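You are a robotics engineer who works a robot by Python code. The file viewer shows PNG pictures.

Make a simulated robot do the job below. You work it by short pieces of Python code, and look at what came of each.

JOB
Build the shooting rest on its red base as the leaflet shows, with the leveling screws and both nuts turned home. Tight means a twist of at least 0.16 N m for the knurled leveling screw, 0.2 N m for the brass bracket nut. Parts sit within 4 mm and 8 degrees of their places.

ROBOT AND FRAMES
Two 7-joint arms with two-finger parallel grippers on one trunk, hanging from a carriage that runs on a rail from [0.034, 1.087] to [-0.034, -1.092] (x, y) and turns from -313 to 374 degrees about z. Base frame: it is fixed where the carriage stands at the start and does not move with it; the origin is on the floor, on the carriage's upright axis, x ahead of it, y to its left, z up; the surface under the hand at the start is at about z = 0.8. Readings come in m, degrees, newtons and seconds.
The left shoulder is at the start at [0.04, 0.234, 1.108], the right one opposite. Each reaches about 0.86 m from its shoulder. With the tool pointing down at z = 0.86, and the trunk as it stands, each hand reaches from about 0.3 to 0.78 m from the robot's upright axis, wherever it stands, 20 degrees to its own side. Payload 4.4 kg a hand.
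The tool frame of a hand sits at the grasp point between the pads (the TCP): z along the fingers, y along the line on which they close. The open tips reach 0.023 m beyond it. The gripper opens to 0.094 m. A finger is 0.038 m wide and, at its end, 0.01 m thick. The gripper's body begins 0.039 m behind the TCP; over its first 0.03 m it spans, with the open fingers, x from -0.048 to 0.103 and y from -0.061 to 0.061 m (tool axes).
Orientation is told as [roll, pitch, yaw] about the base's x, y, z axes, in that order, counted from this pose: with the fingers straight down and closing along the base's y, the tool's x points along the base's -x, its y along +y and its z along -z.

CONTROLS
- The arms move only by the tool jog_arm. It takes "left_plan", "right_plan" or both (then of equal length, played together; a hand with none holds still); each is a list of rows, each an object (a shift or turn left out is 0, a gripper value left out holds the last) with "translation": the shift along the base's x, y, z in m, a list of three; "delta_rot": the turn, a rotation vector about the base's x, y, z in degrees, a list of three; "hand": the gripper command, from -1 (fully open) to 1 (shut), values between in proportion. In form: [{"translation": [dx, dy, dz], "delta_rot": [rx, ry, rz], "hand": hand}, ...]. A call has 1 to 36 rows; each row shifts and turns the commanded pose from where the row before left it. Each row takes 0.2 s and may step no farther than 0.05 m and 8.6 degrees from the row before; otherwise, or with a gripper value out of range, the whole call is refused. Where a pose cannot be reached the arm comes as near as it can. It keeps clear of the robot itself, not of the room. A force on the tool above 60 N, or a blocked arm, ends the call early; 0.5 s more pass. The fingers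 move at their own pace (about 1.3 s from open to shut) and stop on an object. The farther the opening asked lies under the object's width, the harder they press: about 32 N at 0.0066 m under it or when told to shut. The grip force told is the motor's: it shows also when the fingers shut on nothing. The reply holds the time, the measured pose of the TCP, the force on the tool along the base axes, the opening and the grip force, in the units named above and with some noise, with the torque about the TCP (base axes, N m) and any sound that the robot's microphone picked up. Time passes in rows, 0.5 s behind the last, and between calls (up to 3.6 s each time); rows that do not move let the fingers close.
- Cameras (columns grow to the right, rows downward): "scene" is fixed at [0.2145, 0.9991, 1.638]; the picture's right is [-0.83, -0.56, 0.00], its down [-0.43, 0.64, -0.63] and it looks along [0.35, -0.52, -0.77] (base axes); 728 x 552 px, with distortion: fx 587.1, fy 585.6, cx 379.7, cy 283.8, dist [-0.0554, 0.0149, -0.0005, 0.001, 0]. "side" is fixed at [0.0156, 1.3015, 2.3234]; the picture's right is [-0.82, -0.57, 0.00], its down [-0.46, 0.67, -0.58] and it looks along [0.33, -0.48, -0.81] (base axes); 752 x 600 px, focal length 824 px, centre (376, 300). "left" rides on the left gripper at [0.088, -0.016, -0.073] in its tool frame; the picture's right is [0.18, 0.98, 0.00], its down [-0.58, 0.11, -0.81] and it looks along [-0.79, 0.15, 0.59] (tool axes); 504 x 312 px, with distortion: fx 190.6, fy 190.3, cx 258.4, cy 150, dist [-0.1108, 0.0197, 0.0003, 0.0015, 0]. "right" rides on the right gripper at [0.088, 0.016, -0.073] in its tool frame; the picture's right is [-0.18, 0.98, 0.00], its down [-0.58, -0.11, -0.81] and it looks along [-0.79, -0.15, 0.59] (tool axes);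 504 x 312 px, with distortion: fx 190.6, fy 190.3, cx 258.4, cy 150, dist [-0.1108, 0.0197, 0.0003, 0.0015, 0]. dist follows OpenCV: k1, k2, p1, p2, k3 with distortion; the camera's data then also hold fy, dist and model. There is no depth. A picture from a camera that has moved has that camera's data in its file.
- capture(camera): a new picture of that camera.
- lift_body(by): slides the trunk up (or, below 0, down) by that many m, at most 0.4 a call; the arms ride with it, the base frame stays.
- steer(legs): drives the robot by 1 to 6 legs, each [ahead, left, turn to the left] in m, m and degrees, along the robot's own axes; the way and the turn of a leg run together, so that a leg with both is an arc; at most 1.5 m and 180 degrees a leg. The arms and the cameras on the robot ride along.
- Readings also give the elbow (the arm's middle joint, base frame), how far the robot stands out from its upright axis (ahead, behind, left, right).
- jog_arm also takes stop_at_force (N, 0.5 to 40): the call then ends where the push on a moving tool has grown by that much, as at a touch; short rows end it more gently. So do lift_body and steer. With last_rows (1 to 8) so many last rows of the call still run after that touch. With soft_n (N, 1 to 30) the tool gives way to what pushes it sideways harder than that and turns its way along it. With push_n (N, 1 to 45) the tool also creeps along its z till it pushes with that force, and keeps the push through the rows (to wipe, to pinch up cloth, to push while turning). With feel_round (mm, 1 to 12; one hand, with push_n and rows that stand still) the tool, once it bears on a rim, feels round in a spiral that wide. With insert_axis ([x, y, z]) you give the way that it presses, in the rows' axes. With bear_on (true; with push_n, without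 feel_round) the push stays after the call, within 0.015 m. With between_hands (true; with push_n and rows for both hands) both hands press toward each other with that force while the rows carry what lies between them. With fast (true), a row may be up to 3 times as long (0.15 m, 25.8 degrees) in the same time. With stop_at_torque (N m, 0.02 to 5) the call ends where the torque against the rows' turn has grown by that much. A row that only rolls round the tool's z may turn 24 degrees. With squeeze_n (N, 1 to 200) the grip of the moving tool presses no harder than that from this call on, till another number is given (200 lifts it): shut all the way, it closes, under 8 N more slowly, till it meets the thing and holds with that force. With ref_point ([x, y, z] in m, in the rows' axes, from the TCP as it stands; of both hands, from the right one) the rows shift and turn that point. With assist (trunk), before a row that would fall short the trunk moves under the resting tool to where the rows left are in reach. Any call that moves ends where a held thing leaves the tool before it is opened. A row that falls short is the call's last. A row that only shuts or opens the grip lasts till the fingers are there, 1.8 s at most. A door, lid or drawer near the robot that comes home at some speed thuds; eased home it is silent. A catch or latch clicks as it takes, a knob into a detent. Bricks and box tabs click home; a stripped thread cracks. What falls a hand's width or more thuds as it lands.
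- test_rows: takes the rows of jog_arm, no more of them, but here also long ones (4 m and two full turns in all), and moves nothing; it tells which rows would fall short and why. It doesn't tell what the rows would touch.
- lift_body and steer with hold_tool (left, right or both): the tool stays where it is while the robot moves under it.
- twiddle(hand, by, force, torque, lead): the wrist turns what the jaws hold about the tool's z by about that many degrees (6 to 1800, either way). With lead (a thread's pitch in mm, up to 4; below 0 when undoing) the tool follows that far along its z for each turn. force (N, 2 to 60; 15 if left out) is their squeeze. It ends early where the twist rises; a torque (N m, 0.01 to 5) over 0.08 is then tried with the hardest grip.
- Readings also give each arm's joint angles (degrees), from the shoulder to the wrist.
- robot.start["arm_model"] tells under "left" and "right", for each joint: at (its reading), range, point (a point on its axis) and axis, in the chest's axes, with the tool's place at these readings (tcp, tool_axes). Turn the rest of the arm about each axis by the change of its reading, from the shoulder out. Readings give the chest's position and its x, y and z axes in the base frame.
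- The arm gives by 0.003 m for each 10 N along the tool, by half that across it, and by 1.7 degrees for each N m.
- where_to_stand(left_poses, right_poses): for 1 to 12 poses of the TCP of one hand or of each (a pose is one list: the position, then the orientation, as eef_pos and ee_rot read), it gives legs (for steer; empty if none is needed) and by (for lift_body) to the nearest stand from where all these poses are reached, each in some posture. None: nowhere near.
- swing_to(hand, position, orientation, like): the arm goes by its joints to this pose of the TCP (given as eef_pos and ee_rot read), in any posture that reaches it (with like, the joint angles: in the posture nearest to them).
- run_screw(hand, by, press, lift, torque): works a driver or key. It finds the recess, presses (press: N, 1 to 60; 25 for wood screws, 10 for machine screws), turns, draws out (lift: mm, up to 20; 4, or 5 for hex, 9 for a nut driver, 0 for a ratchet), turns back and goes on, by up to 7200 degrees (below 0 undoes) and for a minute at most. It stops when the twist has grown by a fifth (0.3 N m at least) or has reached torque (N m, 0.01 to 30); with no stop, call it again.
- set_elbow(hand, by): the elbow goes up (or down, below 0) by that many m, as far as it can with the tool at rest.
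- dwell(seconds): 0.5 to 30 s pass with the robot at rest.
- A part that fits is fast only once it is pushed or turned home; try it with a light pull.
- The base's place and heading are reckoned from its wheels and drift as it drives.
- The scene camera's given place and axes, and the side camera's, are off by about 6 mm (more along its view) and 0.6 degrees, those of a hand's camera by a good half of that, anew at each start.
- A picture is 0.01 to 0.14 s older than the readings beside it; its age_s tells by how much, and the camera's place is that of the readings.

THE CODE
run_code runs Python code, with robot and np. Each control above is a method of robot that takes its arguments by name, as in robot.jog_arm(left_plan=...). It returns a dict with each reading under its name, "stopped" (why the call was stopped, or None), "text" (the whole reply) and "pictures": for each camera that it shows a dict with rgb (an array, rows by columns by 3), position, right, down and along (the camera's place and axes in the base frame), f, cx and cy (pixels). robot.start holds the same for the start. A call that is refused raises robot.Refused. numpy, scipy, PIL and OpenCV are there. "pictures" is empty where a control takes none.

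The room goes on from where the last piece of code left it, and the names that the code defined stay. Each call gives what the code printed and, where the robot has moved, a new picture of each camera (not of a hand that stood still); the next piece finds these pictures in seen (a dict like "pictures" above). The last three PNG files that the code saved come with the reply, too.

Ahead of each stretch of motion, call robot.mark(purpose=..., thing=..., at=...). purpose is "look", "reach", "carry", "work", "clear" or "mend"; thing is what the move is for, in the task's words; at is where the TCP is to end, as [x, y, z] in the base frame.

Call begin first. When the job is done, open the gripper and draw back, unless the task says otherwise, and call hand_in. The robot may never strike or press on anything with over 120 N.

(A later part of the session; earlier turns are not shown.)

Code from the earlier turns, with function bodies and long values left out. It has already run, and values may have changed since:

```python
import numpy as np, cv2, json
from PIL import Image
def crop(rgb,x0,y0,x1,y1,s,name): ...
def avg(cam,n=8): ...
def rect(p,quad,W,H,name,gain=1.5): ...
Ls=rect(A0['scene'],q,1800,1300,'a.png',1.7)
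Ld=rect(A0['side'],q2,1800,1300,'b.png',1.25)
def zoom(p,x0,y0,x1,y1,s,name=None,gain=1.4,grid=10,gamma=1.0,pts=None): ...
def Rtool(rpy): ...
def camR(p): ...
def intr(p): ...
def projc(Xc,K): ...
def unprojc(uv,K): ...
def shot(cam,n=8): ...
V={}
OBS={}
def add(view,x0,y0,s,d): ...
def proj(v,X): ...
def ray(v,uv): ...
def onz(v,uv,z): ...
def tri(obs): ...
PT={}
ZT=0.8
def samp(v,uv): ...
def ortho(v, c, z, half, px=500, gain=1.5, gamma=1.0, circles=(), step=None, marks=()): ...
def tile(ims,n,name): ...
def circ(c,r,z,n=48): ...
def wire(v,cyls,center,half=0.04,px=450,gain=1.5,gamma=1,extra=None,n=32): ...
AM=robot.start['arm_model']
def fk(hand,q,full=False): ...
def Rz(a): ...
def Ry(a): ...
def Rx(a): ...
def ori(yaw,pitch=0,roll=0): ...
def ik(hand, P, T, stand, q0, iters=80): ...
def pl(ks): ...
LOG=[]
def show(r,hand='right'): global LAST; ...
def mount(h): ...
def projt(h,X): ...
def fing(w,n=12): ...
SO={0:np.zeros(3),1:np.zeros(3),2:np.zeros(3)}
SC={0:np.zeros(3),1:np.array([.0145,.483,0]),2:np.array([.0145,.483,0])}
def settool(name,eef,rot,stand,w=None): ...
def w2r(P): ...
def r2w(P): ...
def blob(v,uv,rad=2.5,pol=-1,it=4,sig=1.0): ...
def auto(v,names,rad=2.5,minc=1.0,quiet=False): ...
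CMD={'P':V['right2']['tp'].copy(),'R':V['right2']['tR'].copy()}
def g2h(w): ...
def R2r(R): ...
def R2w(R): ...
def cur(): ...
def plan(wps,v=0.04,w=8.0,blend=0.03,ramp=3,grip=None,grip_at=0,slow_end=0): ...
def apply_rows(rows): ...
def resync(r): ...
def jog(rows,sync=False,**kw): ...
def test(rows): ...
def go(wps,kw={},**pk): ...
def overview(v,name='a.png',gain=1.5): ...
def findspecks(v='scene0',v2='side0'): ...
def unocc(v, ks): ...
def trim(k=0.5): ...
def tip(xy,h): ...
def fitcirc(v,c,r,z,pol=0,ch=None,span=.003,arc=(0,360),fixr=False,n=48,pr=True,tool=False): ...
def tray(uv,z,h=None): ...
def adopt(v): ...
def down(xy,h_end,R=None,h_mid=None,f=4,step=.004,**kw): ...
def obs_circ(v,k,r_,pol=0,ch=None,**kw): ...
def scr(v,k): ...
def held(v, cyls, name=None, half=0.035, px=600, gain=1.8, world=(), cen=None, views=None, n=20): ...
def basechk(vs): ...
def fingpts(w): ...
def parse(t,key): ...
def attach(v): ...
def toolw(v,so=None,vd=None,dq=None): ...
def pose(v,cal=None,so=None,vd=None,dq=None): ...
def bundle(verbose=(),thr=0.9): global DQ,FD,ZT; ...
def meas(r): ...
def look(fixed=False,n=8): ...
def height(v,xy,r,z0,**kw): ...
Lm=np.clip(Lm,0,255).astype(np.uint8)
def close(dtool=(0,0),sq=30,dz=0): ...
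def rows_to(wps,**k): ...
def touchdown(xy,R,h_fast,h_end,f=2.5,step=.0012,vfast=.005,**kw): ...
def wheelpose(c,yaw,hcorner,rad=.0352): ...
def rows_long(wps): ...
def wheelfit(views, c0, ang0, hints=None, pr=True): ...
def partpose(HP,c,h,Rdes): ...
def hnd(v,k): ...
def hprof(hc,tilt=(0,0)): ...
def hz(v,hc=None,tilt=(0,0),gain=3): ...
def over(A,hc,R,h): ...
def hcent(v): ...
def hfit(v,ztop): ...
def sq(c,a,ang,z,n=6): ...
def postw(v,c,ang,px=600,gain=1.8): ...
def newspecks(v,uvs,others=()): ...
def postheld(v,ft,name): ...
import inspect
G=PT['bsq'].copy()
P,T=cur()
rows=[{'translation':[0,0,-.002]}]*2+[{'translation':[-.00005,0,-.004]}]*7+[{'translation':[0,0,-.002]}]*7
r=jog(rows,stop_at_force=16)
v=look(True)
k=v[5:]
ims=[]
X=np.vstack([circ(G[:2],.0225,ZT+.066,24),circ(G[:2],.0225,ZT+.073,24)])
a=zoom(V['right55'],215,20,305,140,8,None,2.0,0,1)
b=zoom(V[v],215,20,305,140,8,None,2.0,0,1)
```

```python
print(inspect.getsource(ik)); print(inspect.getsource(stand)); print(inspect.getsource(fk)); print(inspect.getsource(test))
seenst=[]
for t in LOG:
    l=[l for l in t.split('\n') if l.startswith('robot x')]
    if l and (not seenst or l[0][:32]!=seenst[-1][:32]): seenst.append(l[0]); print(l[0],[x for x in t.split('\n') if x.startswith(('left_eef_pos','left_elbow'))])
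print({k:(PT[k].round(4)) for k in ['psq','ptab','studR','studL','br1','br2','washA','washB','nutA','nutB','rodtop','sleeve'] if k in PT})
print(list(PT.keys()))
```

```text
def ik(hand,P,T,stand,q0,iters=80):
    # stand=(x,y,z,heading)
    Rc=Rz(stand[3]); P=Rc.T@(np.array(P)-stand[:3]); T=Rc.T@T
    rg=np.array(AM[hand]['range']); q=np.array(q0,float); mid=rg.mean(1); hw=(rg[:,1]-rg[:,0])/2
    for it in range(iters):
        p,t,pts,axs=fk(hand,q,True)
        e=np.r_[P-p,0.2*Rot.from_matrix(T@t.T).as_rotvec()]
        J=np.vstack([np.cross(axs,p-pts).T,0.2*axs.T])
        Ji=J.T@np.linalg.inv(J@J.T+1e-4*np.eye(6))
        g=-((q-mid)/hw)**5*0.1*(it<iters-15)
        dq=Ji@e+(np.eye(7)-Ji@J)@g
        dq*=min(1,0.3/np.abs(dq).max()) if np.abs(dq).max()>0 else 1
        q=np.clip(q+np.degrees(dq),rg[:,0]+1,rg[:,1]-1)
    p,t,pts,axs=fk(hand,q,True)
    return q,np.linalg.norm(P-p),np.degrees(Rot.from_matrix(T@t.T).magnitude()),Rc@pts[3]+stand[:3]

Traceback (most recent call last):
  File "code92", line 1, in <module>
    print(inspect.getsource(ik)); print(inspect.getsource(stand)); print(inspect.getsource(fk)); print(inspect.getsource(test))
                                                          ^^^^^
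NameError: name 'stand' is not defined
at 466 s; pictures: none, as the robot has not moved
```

```python
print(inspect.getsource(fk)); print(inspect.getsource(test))
seenst=[]
for t in LOG:
    l=[l for l in t.split('\n') if l.startswith('robot x')]
    if l and (not seenst or l[0][:32]!=seenst[-1][:32]): seenst.append(l[0]); print(l[0],[x for x in t.split('\n') if x.startswith(('left_eef_pos','left_elbow'))])
print({k:(PT[k].round(4)) for k in ['psq','ptab','studR','studL','br1','br2','washA','washB','nutA','nutB','rodtop','sleeve'] if k in PT})
print(list(PT.keys())); print(AM['right']['range'])
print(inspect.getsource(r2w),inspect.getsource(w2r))
```

```text
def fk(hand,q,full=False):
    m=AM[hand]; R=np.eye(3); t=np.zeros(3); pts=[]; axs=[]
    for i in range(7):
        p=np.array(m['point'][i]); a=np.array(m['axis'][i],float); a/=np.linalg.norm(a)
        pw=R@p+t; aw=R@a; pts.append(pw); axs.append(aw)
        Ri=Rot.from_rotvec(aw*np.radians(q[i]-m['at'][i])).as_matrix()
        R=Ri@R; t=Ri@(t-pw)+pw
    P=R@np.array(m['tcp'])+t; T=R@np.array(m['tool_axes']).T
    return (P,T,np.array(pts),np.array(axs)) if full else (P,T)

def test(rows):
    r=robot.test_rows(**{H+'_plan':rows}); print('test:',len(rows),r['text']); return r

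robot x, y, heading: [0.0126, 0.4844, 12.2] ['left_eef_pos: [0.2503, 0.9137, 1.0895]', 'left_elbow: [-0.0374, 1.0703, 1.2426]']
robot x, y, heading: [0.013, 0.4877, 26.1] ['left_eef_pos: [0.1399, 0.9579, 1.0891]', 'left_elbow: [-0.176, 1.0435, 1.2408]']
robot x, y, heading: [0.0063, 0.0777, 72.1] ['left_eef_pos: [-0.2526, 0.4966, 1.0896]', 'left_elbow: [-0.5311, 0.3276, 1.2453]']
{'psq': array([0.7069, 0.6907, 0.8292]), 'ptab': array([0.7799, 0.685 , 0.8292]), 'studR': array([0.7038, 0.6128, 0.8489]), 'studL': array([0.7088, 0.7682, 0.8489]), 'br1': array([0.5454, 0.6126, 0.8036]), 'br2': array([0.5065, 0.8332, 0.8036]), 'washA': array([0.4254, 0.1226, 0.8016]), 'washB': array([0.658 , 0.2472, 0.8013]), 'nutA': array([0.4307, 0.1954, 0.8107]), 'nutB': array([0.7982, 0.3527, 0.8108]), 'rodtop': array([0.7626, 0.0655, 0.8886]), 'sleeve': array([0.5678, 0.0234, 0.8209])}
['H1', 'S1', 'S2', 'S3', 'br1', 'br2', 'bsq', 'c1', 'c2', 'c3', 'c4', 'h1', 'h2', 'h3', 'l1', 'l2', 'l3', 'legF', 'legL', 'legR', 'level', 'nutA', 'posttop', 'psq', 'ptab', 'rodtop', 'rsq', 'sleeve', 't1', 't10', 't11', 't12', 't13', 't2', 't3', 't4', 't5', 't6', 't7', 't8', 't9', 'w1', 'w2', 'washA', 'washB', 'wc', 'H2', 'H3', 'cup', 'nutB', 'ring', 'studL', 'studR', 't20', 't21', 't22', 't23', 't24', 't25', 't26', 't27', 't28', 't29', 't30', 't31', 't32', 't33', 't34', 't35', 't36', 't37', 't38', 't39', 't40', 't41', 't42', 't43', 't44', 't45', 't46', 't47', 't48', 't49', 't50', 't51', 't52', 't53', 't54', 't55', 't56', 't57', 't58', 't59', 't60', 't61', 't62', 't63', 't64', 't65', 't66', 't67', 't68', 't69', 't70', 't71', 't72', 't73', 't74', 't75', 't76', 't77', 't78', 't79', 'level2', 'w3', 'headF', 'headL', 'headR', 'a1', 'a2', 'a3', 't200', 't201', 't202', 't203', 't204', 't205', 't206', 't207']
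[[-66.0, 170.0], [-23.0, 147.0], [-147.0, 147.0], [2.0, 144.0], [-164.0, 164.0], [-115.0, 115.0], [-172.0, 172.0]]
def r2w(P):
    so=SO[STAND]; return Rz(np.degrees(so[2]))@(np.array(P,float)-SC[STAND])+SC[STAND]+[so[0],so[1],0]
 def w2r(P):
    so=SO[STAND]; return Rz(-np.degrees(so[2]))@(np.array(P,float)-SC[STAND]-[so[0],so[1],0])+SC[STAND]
at 466 s; pictures: none, as the robot has not moved
```

```python
C0=G[:2]
poses={'plate':((.706,.659),.024,-92),'plateHi':((.706,.659),.17,-92),'platePl':((.511,.401),.108,-89),'platePlHi':((.511,.401),.17,-89),
'br1t':((.513,.621),.02,-103),'br1tP':((.511,.39),.15,-179),'br1w':((.513,.621),.015,-13),'br1t2':((.513,.621),.02,77),'br1t2P':((.511,.39),.15,1),
'br2w':((.532,.81),.015,-42),'br2P':((.51,.477),.15,-89),'br2t':((.532,.81),.02,-132),'br2tP':((.51,.477),.15,-179),
'washA':((.4254,.1226),.001,-60),'washB':((.658,.247),.001,-60),'nutA':((.431,.195),.002,-60),'nutB':((.798,.353),.002,-60),
'sR':((.512,.355),.125,-30),'sL':((.509,.511),.125,-30),'bag':((.62,.79),.01,-60),'rod':((.763,.065),.05,-60),'rodP':((.584,.435),.19,-60),'sleeve':((.568,.023),.005,-60)}
rg=np.array(AM['right']['range'])
def ev(y0,hd,z=1.111,verbose=False):
    st=np.array([.0312*y0,y0,z,hd]); out={}
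    for k,(xy,h,yaw) in poses.items():
        best=None
        for q0 in ([60,70,-60,90,-70,80,0],[30,60,-40,80,-40,70,-60],[60,70,-60,90,-70,80,80]):
            q,e,a,el=ik('right',tip(xy,h),ori(yaw),st,q0,50); m=np.minimum(q-rg[:,0],rg[:,1]-q).min()
            sc=m if e<.001 and a<.5 else -e*1e3-a
            if best is None or sc>best[0]: best=(sc,q,el)
        out[k]=best[0]
        if verbose: print(k,round(best[0],1),best[1].round(0),best[2].round(2))
    return out
for y0,hd in [(.52,30),(.55,26),(.5,40),(.58,15),(.45,45)]:
    o=ev(y0,hd); print(y0,hd,{k:int(x) for k,x in o.items()})
```

```text
0.52 30 {'plate': 31, 'plateHi': 22, 'platePl': 12, 'platePlHi': 13, 'br1t': 30, 'br1tP': 12, 'br1w': 30, 'br1t2': 14, 'br1t2P': 12, 'br2w': 32, 'br2P': 16, 'br2t': 32, 'br2tP': 16, 'washA': 14, 'washB': 40, 'nutA': 8, 'nutB': 33, 'sR': 11, 'sL': 19, 'bag': 32, 'rod': 31, 'rodP': 15, 'sleeve': 38}
0.55 26 {'plate': 31, 'plateHi': 22, 'platePl': 14, 'platePlHi': 14, 'br1t': 30, 'br1tP': 14, 'br1w': 30, 'br1t2': 33, 'br1t2P': 14, 'br2w': 32, 'br2P': 17, 'br2t': 32, 'br2tP': 17, 'washA': 18, 'washB': 38, 'nutA': 11, 'nutB': 33, 'sR': 14, 'sL': 19, 'bag': 32, 'rod': 30, 'rodP': 15, 'sleeve': 43}
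0.5 40 {'plate': 31, 'plateHi': 21, 'platePl': 7, 'platePlHi': 7, 'br1t': 29, 'br1tP': 7, 'br1w': 29, 'br1t2': 18, 'br1t2P': 7, 'br2w': 32, 'br2P': 11, 'br2t': 31, 'br2tP': 11, 'washA': 11, 'washB': 41, 'nutA': 4, 'nutB': 35, 'sR': 6, 'sL': 13, 'bag': 32, 'rod': 43, 'rodP': 13, 'sleeve': 28}
0.58 15 {'plate': 31, 'plateHi': 22, 'platePl': 21, 'platePlHi': 18, 'br1t': 31, 'br1tP': 19, 'br1w': 31, 'br1t2': 27, 'br1t2P': 18, 'br2w': 22, 'br2P': 22, 'br2t': 22, 'br2tP': 22, 'washA': 24, 'washB': 33, 'nutA': 18, 'nutB': 28, 'sR': 20, 'sL': 23, 'bag': 19, 'rod': -14, 'rodP': 18, 'sleeve': 42}
0.45 45 {'plate': 31, 'plateHi': 20, 'platePl': 6, 'platePlHi': 7, 'br1t': 29, 'br1tP': 6, 'br1w': 29, 'br1t2': 21, 'br1t2P': 6, 'br2w': 32, 'br2P': 11, 'br2t': 31, 'br2tP': 11, 'washA': 6, 'washB': 37, 'nutA': -6, 'nutB': 36, 'sR': 4, 'sL': 14, 'bag': 32, 'rod': 46, 'rodP': 13, 'sleeve': 25}
at 466 s; pictures: none, as the robot has not moved
```

```python
P,T=cur(); print((P[2]-.023-ZT)*1e3)
robot.mark(purpose='clear',thing='centre post',at=tip(G[:2],.19).tolist())
rows=[{'translation':[0,0,.004]},{'hand':g2h(.076)}]
Pc=CMD['P'].copy(); CMD['P']=Pc+[0,0,.004]
rows+=plan([(tip(P[:2],.14),T),(tip(P[:2]+[-.01,.02],.19),ori(-45))],v=.02,w=8,blend=.01,ramp=2); CMD['P']=Pc
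r=jog(rows)
x0,y0,h0=r['robot x, y, heading']; th=23-h0; d=np.array([.0312*.55-x0+.003,.55-y0,0])
leg=Rz(-(h0+th/2))@d/np.sinc(th/2/180)
print(leg,th)
robot.mark(purpose='reach',thing='black plate',at=[.61,.42,1.012])
r=robot.steer(legs=[[float(leg[0]),float(leg[1]),float(th)]]); show(r)
STAND=4; SO[4]=SO[3].copy(); SC[4]=np.r_[r['chest position'][:2],0]; resync(r); print(r['right_elbow'],r['left_eef_pos'])
```

```text
104.25801768992827
time_s: 469.2 | eef_pos: [0.5004, 0.4536, 1.0147] | ee_rot: [0.0, 0.0, -44.7] | contact_force: [-0.3, -0.3, 0.5] | moment: [0.02, -0.02, 0.0] | gripper_width: 0.0764 | finger_force: 0.1 | joint angles: [100.5, 61.6, -93.3, 102.3, -83.9, 94.7, -22.2] | right joints allow a turn about the tool's z of: [190.0, -150.0] | robot x, y, heading: [0.0063, 0.0777, 72.1] | chest position: [0.0024, 0.0782, 1.1105]
   meas-cmd mm [-1.5  1.   2.3] deg [-0.04  0.06  0.39] world [0.5    0.4536 1.0144] tip h 192.3
[0.36903814 0.31819796 0.        ] -49.099999999999994
time_s: 472.4 | eef_pos: [0.6253, 0.4145, 1.0133] | ee_rot: [-0.1, 0.0, -94.4] | contact_force: [-1.1, 0.0, -1.0] | moment: [0.01, 0.01, -0.01] | gripper_width: 0.0764 | finger_force: 0.1 | joint angles: [100.4, 61.6, -93.4, 102.2, -84.0, 94.6, -22.1] | robot x, y, heading: [0.0159, 0.5494, 23.0] | chest position: [0.0169, 0.5492, 1.1102]
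[0.4535, 0.1408, 1.15] [0.1686, 1.0162, 1.0915]
at 472 s; pictures: scene, right, left, side
```

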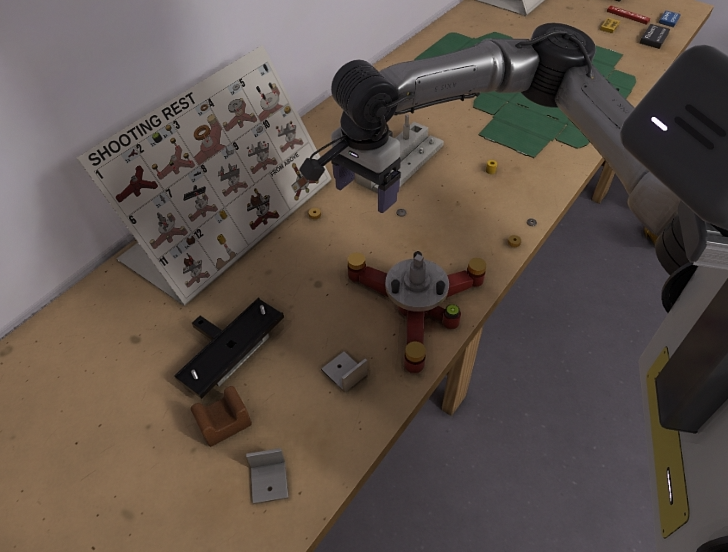

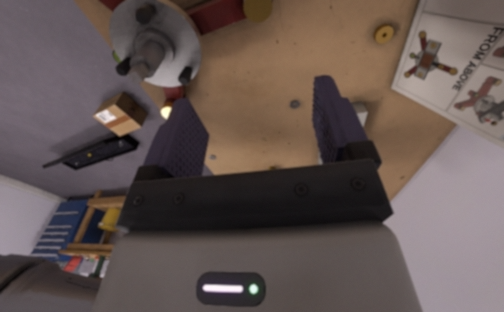

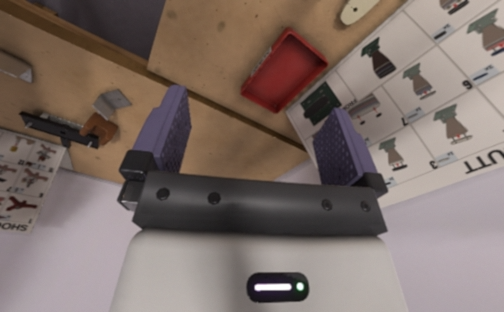

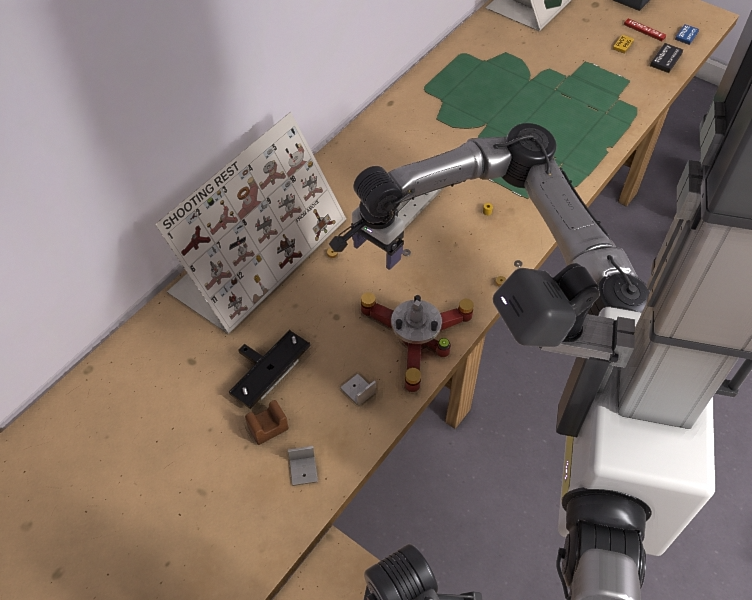

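```python
v=look(True)
overview(v,'ov.png',1.4)
print(Ls.shape if hasattr(Ls,'shape') else type(Ls), Ld.shape, Lm.shape)
Image.fromarray(np.clip(Lm,0,255).astype(np.uint8)).save('b.png')
```

```text
view right57
(1300, 1800, 3) (1300, 1800, 3) (1300, 1800, 3)
at 472 s; pictures: ov.png, b.png
```

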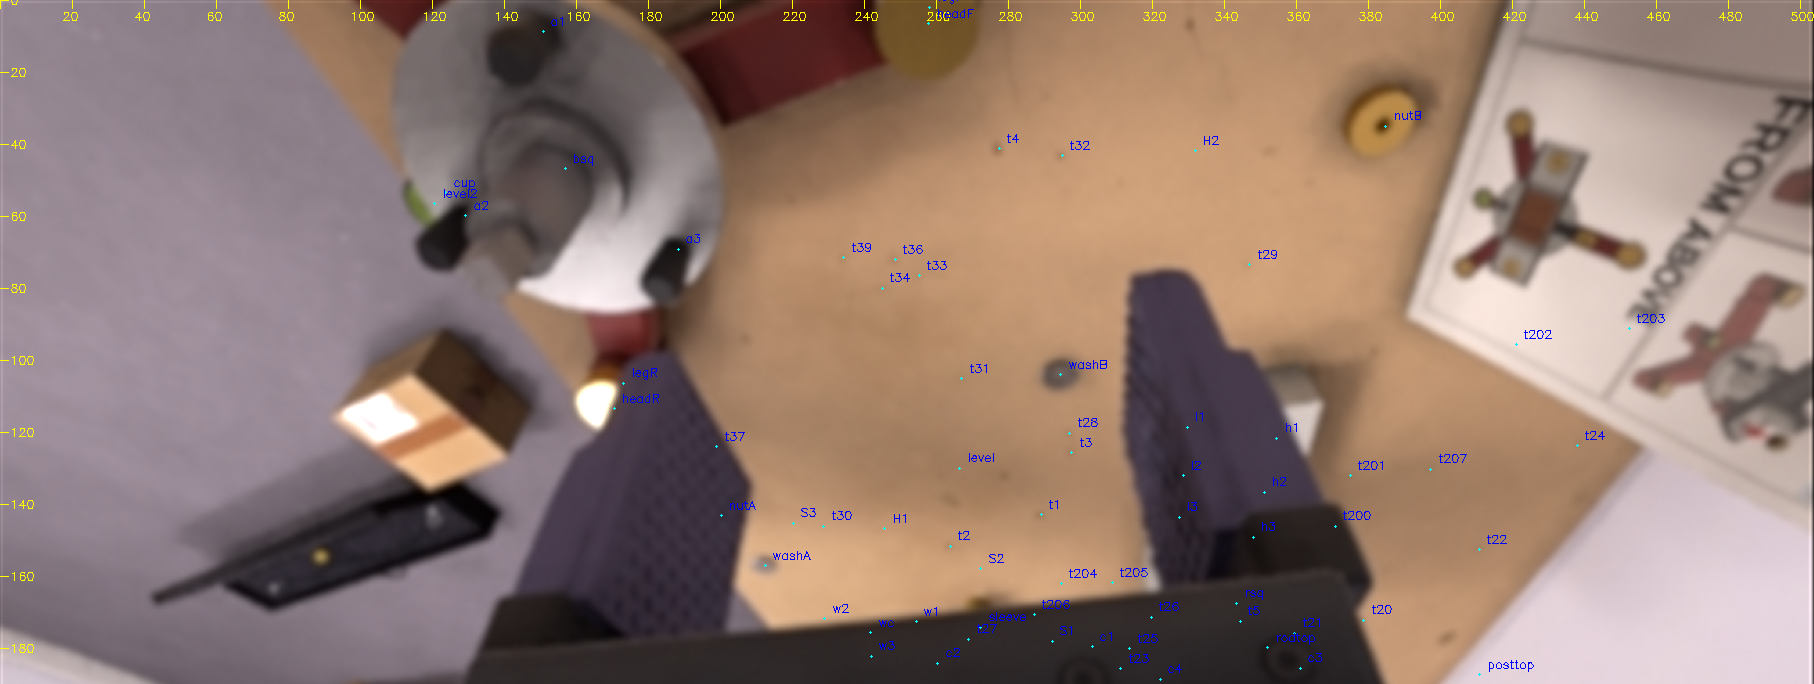

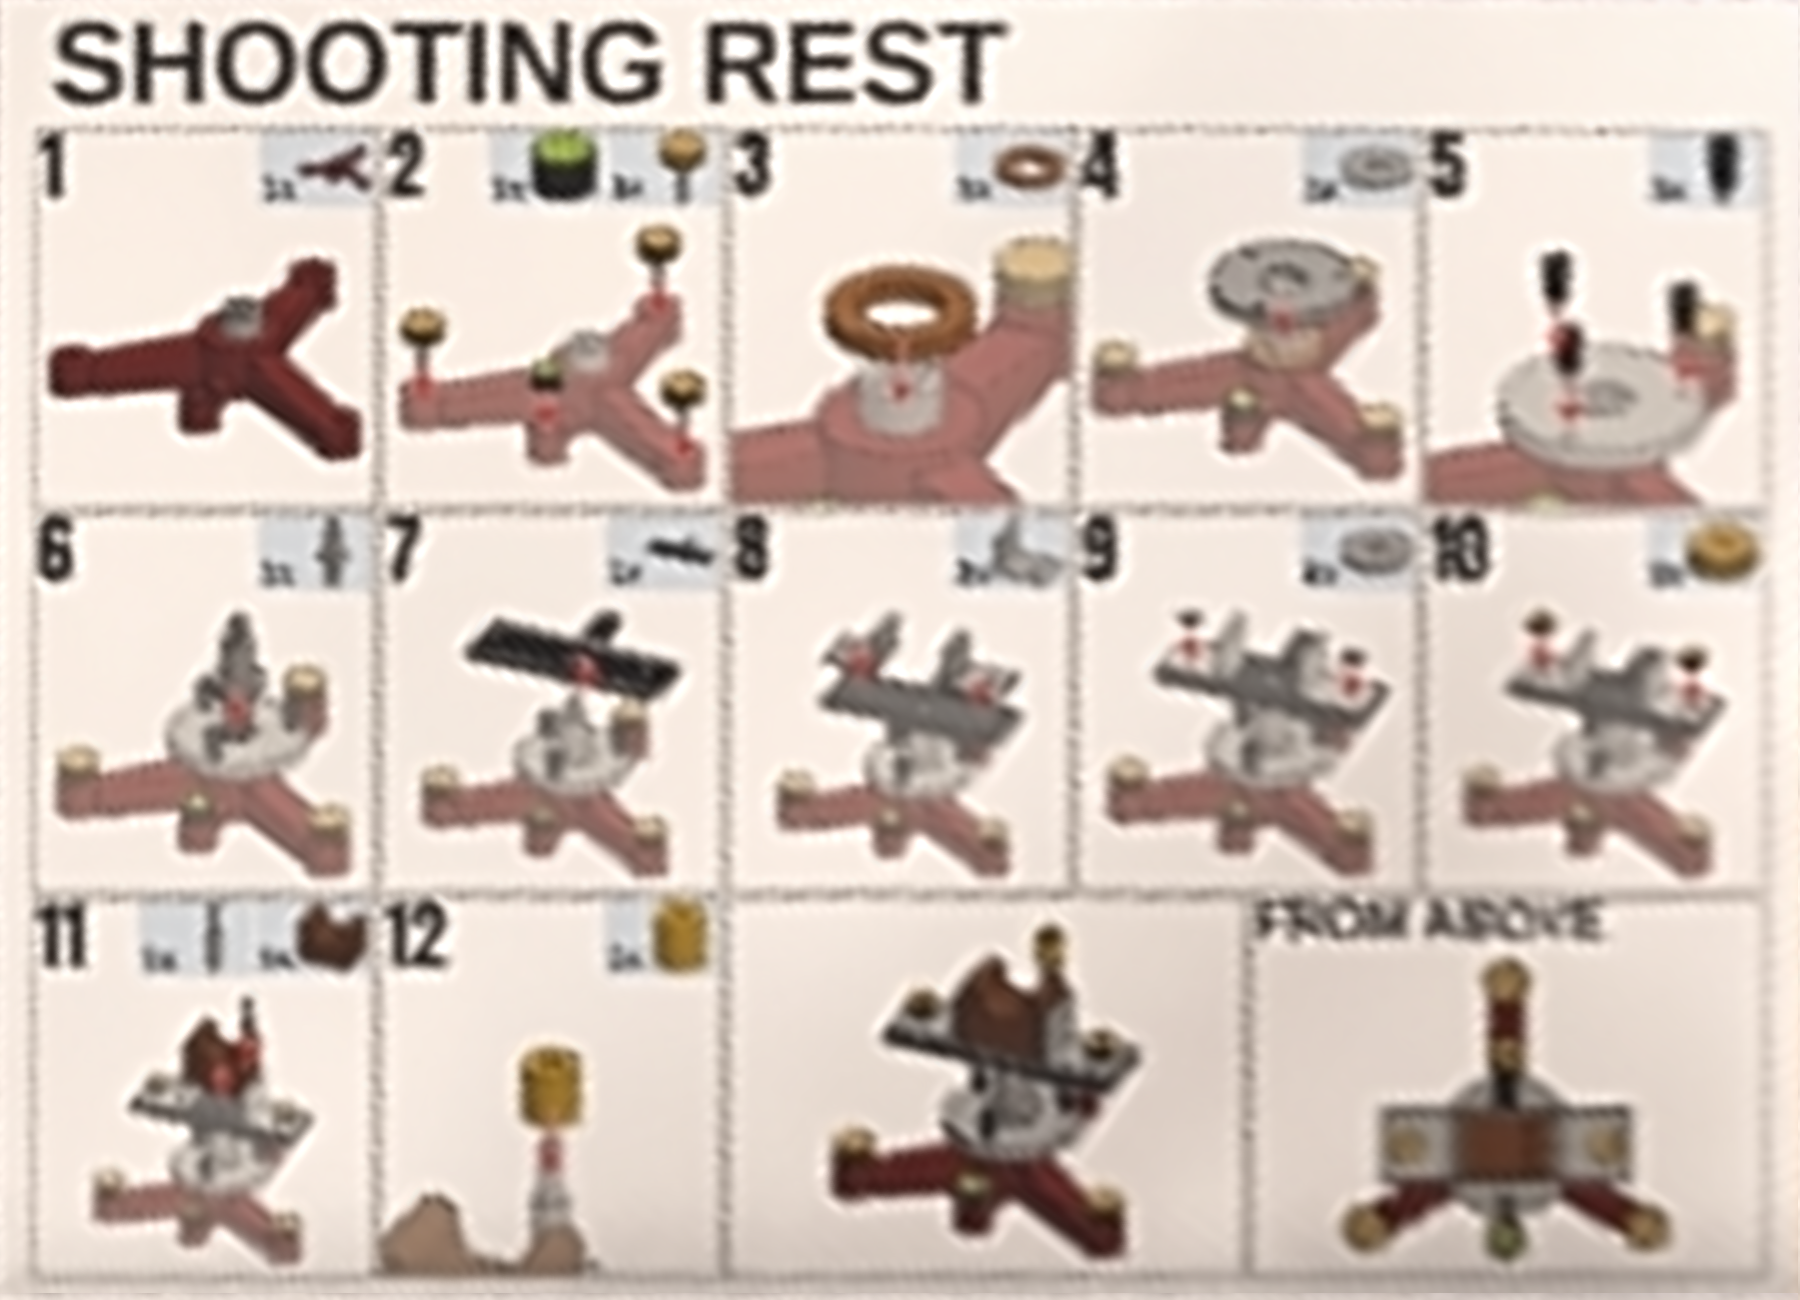

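```python
auto(v,['t1','t2','t3','t4','t28','t29','t31','t32','t33','t34','t36','t39','washA','washB'],2.5,1.0)
bundle(())
adopt(v)
R=ori(-92)
robot.mark(purpose='reach',thing='black plate',at=tip((.706,.659),.065).tolist())
r=go([(tip((.70,.64),.13),R),(tip((.706,.659),.065),R)],v=.045,blend=.05)
v=look(True); overview(v,'ov.png',2.0)
```

```text
right57 t1(3.1,0.5) t2(2.7,0.4) t3(1.7,0.5) t4(6.0,0.5) t28(1.6,0.2) t29(1.8,0.9) t31(1.1,0.5) t32(3.7,0.5) t33(1.2,0.7) t34(1.4,0.2) t36(2.6,0.5) t39(1.9,0.3) washA(8.9,1.4)
  res right57 washA [-1.12  0.99]
ZT 0.7991 cost 382.4 camR [3.1 2.7 2. ] [-0.08  0.21  0.19] DQ [-0.03 -0.01 -0.01 -0.03  0.06 -0.02  0.  ]
stand [ 1.1 -1. ] 0.14 last view d right57 [0.1 0.  0.3] [-0.03 -0.01 -0.  ]
time_s: 474.7 | eef_pos: [0.7063, 0.6596, 0.8874] | ee_rot: [0.1, 0.2, -92.0] | contact_force: [-0.2, 0.3, -0.5] | moment: [0.02, 0.02, 0.0] | gripper_width: 0.0764 | finger_force: 0.1 | joint angles: [86.6, 21.2, -94.5, 58.5, -89.7, 83.3, -27.6] | right joints allow a turn about the tool's z of: [200.0, -140.0] | robot x, y, heading: [0.0159, 0.5497, 23.0] | chest position: [0.0171, 0.5495, 1.1103]
   meas-cmd mm [ 1.   1.4 -0.1] deg [ 0.22 -0.05  0.11] world [0.707  0.6604 0.887 ] tip h 64.9
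view right58
at 475 s; pictures: scene, right, side, ov.png
```

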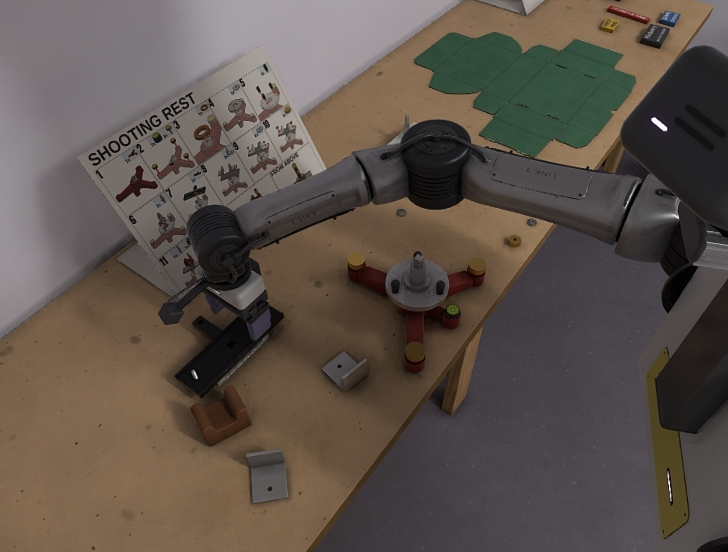

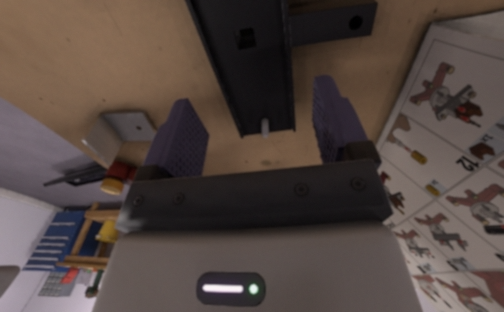

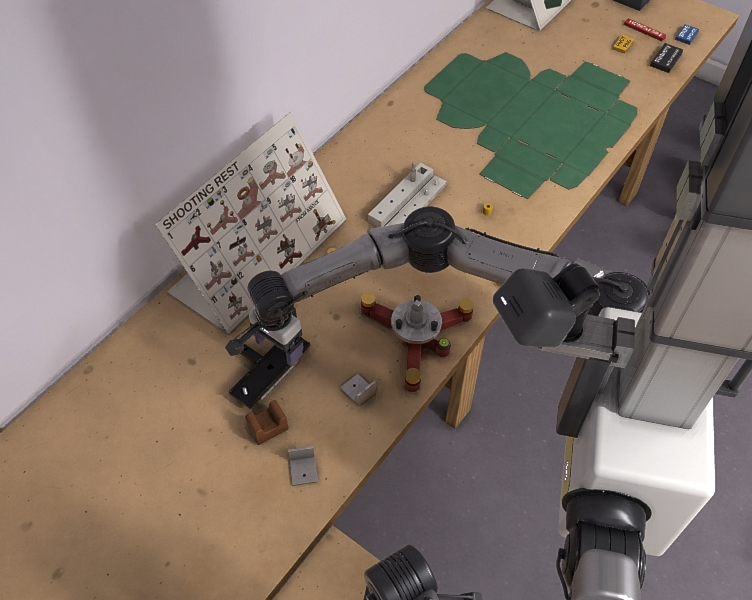

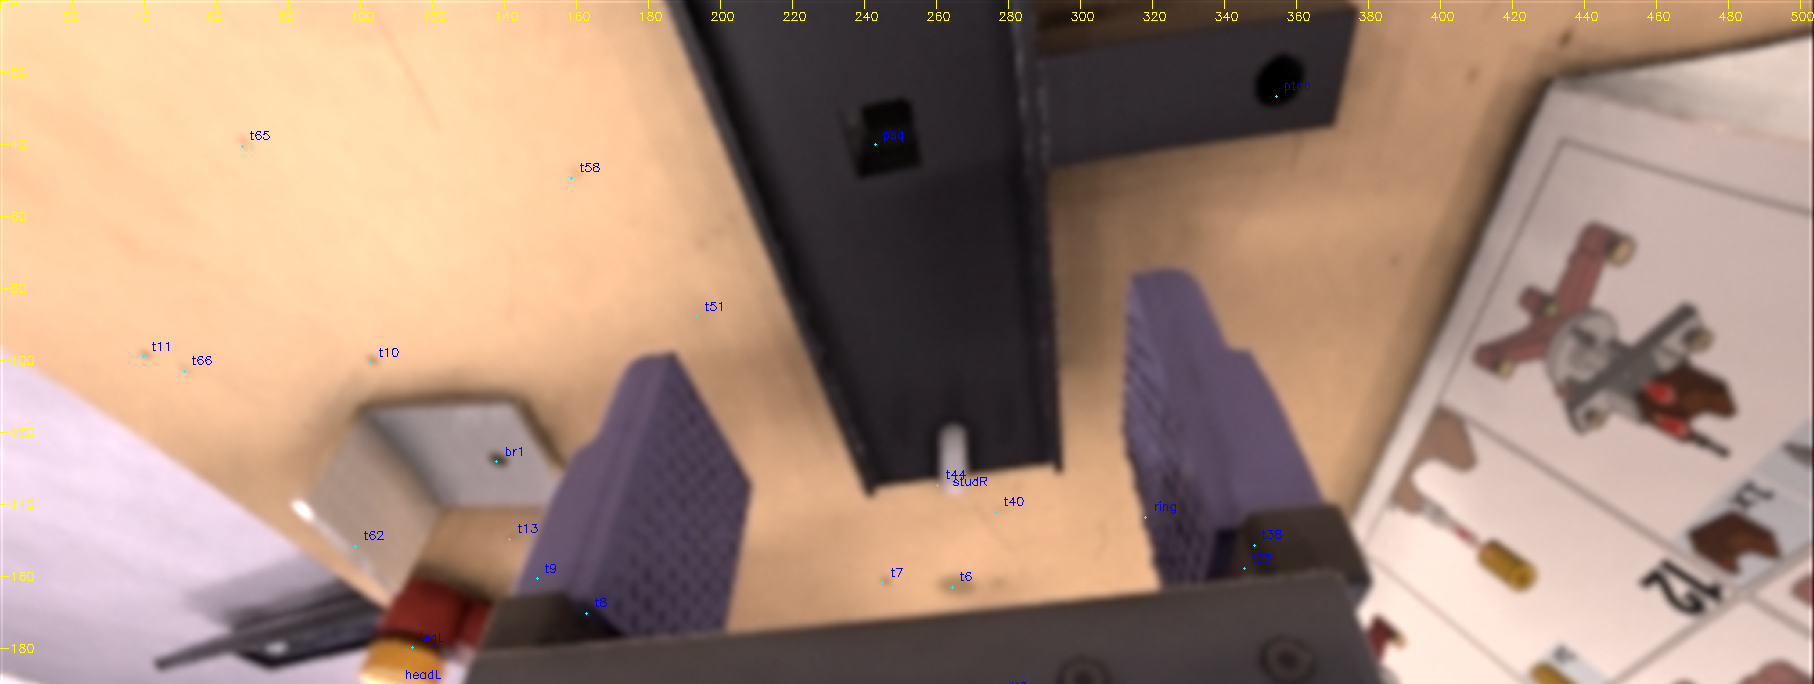

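```python
auto(v,['t65','t58','t11','t66','t10','t51','t7','t6','t40'],2.8,0.8)
bundle(('psq','ptab'))
print(toolw(v))
ims=[ortho(v,(.725,.66),ZT+.030,.075,900,4.0,0.8),ortho('scene57',(.725,.66),ZT+.030,.075,900,3.0,0.8)]
tile(ims,2,'a.png')
ims=[]
for vv in ('scene57','side57'):
    c=np.array([.707,.69,ZT+.03]); u=proj(vv,c); C,R_=pose(vv); hp=.115*V[vv]['K'][0]/((c-C)@R_)[2]
    ims.append(zoom(V[vv],u[0]-hp,u[1]-hp,u[0]+hp,u[1]+hp,450/hp,None,2.2,0,1)[:900,:900])
tile(ims,2,'b.png')
```

```text
right58 t65(3.7,1.4) t58(2.7,1.7) t11(4.6,0.8) t66(2.3,0.9) t10(5.8,1.0) t7(4.0,1.0) t6(4.0,2.2) t40(1.3,1.9)
  res right57 washA [-1.2   1.09]
  res right58 t6 [-0.96  0.08]
ZT 0.7990 cost 389.4 camR [3.1 2.7 2. ] [-0.07  0.21  0.19] DQ [-0.03 -0.02 -0.02 -0.04  0.04 -0.03  0.01]
stand [ 0.2 -1.7] 0.17 last view d right58 [-0.6 -0.3  0.1] [-0.05  0.01 -0.08]
psq [0.7072 0.6907 0.8291] h=30.1
ptab [0.7801 0.685  0.8292] h=30.1
(array([0.70557034, 0.65808906, 0.88704429]), array([[ 3.50941584e-02,  9.99383775e-01,  6.85855986e-04],
       [ 9.99381860e-01, -3.50954982e-02,  2.05015956e-03],
       [ 2.07296666e-03,  6.13483407e-04, -9.99997663e-01]]))
at 475 s; pictures: a.png, b.png
```

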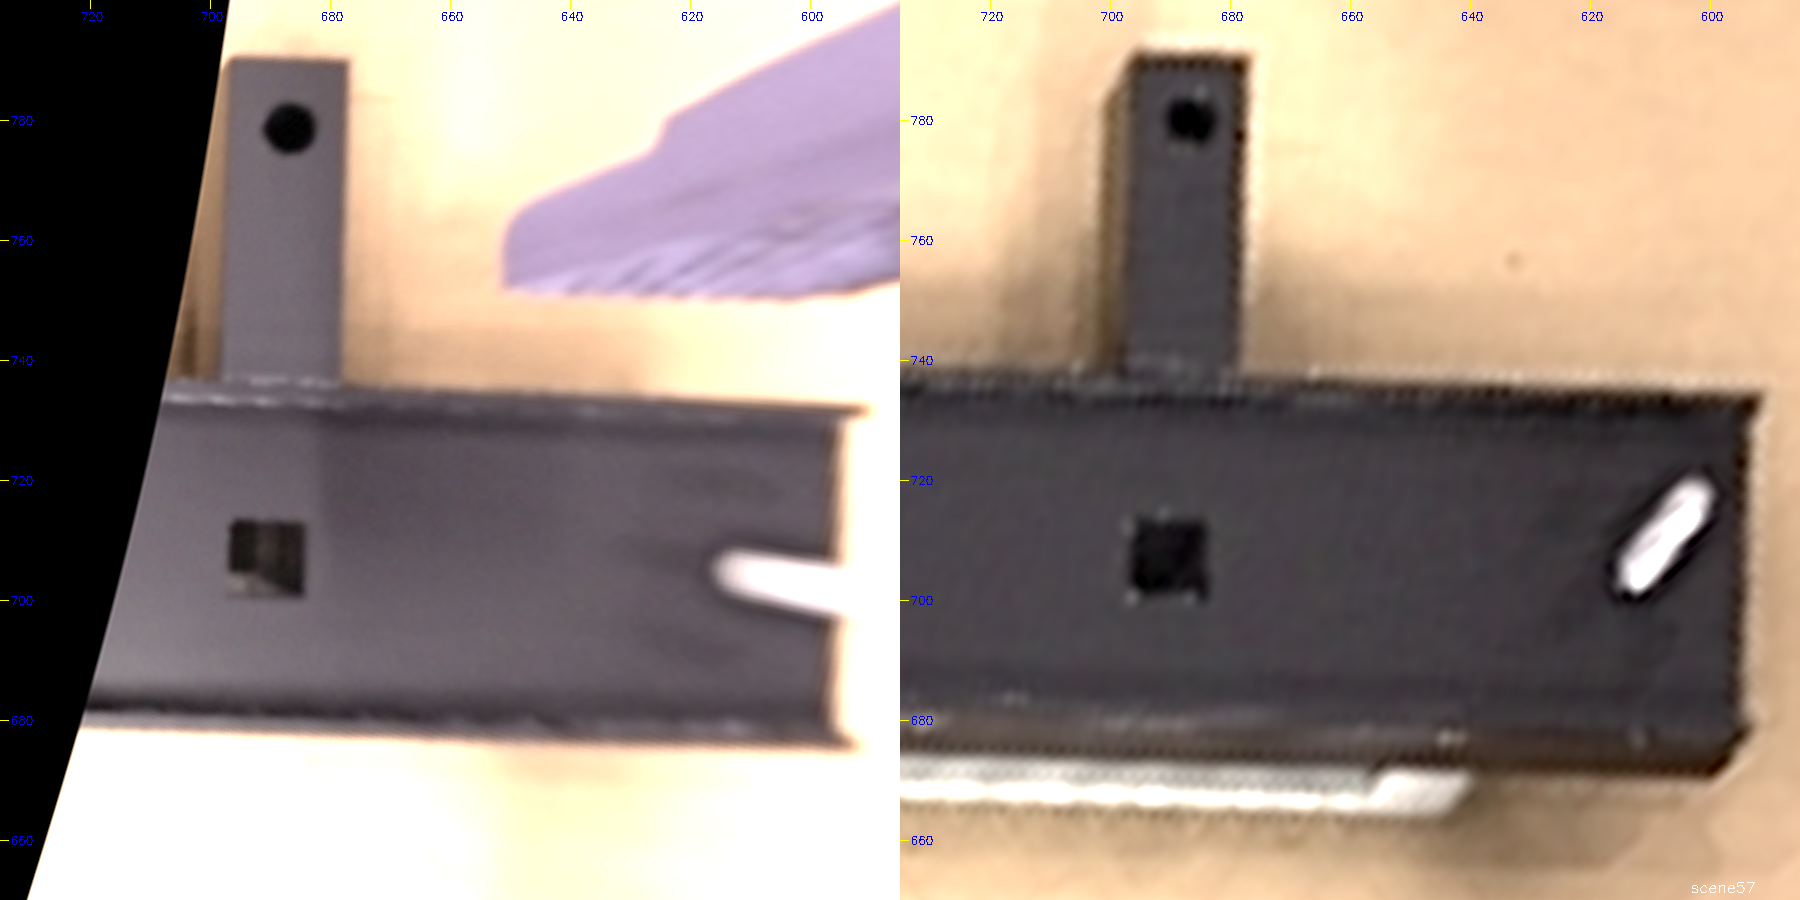

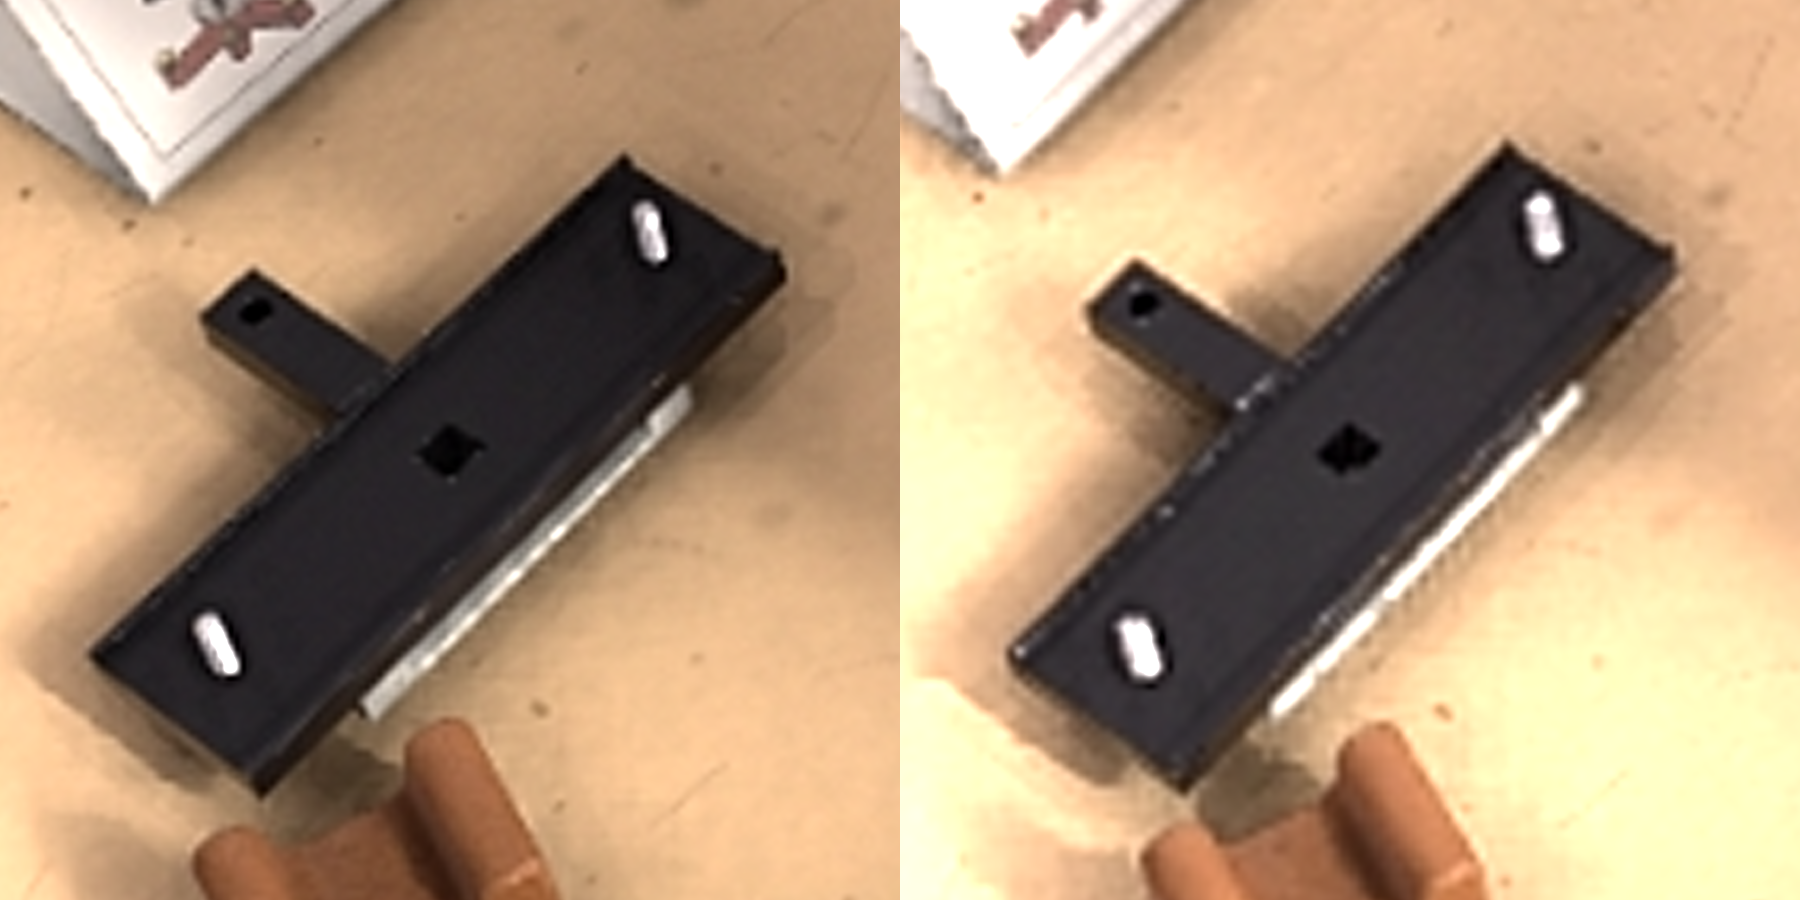

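```python
adopt(v)
PT['psq']=np.array([.7070,.6905,ZT+.030]); OBS={k:o for k,o in OBS.items() if k[1] not in('psq','ptab','studR','studL')}
R=ori(-92.1); xy=(.7062,.6562)
robot.mark(purpose='reach',thing='black plate',at=tip(xy,.012).tolist())
r=go([(tip(xy,.045),R),(tip(xy,.012),R)],v=.012,blend=.005,ramp=2,kw=dict(stop_at_force=6))
if not r['stopped']:
    v=look(); r=close(sq=200); v2=look(True)
    ims=[ortho(vv,(.715,.68),ZT+.030,.06,900,4.0,0.8) for vv in (v,v2)]; tile(ims,2,'a.png'); overview(v2,'ov.png',2.5)
```

```text
time_s: 477.1 | eef_pos: [0.7069, 0.6571, 0.8351] | ee_rot: [0.1, 0.2, -92.0] | contact_force: [0.3, -0.4, -0.5] | moment: [-0.02, 0.01, 0.0] | gripper_width: 0.0764 | finger_force: 0.0 | joint angles: [82.2, 20.0, -95.4, 55.5, -91.5, 79.0, -29.0] | right joints allow a turn about the tool's z of: [200.0, -140.0] | robot x, y, heading: [0.0159, 0.5497, 23.0] | chest position: [0.017, 0.5495, 1.1102]
   meas-cmd mm [0.5 1.2 0.7] deg [ 0.21 -0.07  0.23] world [0.7067 0.6574 0.8347] tip h 12.7
view right59
time_s: 478.5 | eef_pos: [0.7069, 0.657, 0.8351] | ee_rot: [0.0, 0.2, -92.0] | contact_force: [-0.2, -0.2, 0.9] | mean force: [-0.02, -0.15, -0.19] | moment: [0.28, 0.02, 0.07] | gripper_width: 0.0579 | finger_force: 32.0 | joint angles: [82.2, 20.0, -95.4, 55.5, -91.4, 79.0, -29.0] | right joints allow a turn about the tool's z of: [200.0, -140.0] | robot x, y, heading: [0.0159, 0.5497, 23.0] | chest position: [0.0171, 0.5494, 1.1102]
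   meas-cmd mm [0.5 1.1 0.7] deg [0.21 0.03 0.23] world [0.7067 0.6573 0.8347] tip h 12.7
view right60
at 479 s; pictures: scene, right, side, a.png, ov.png
```

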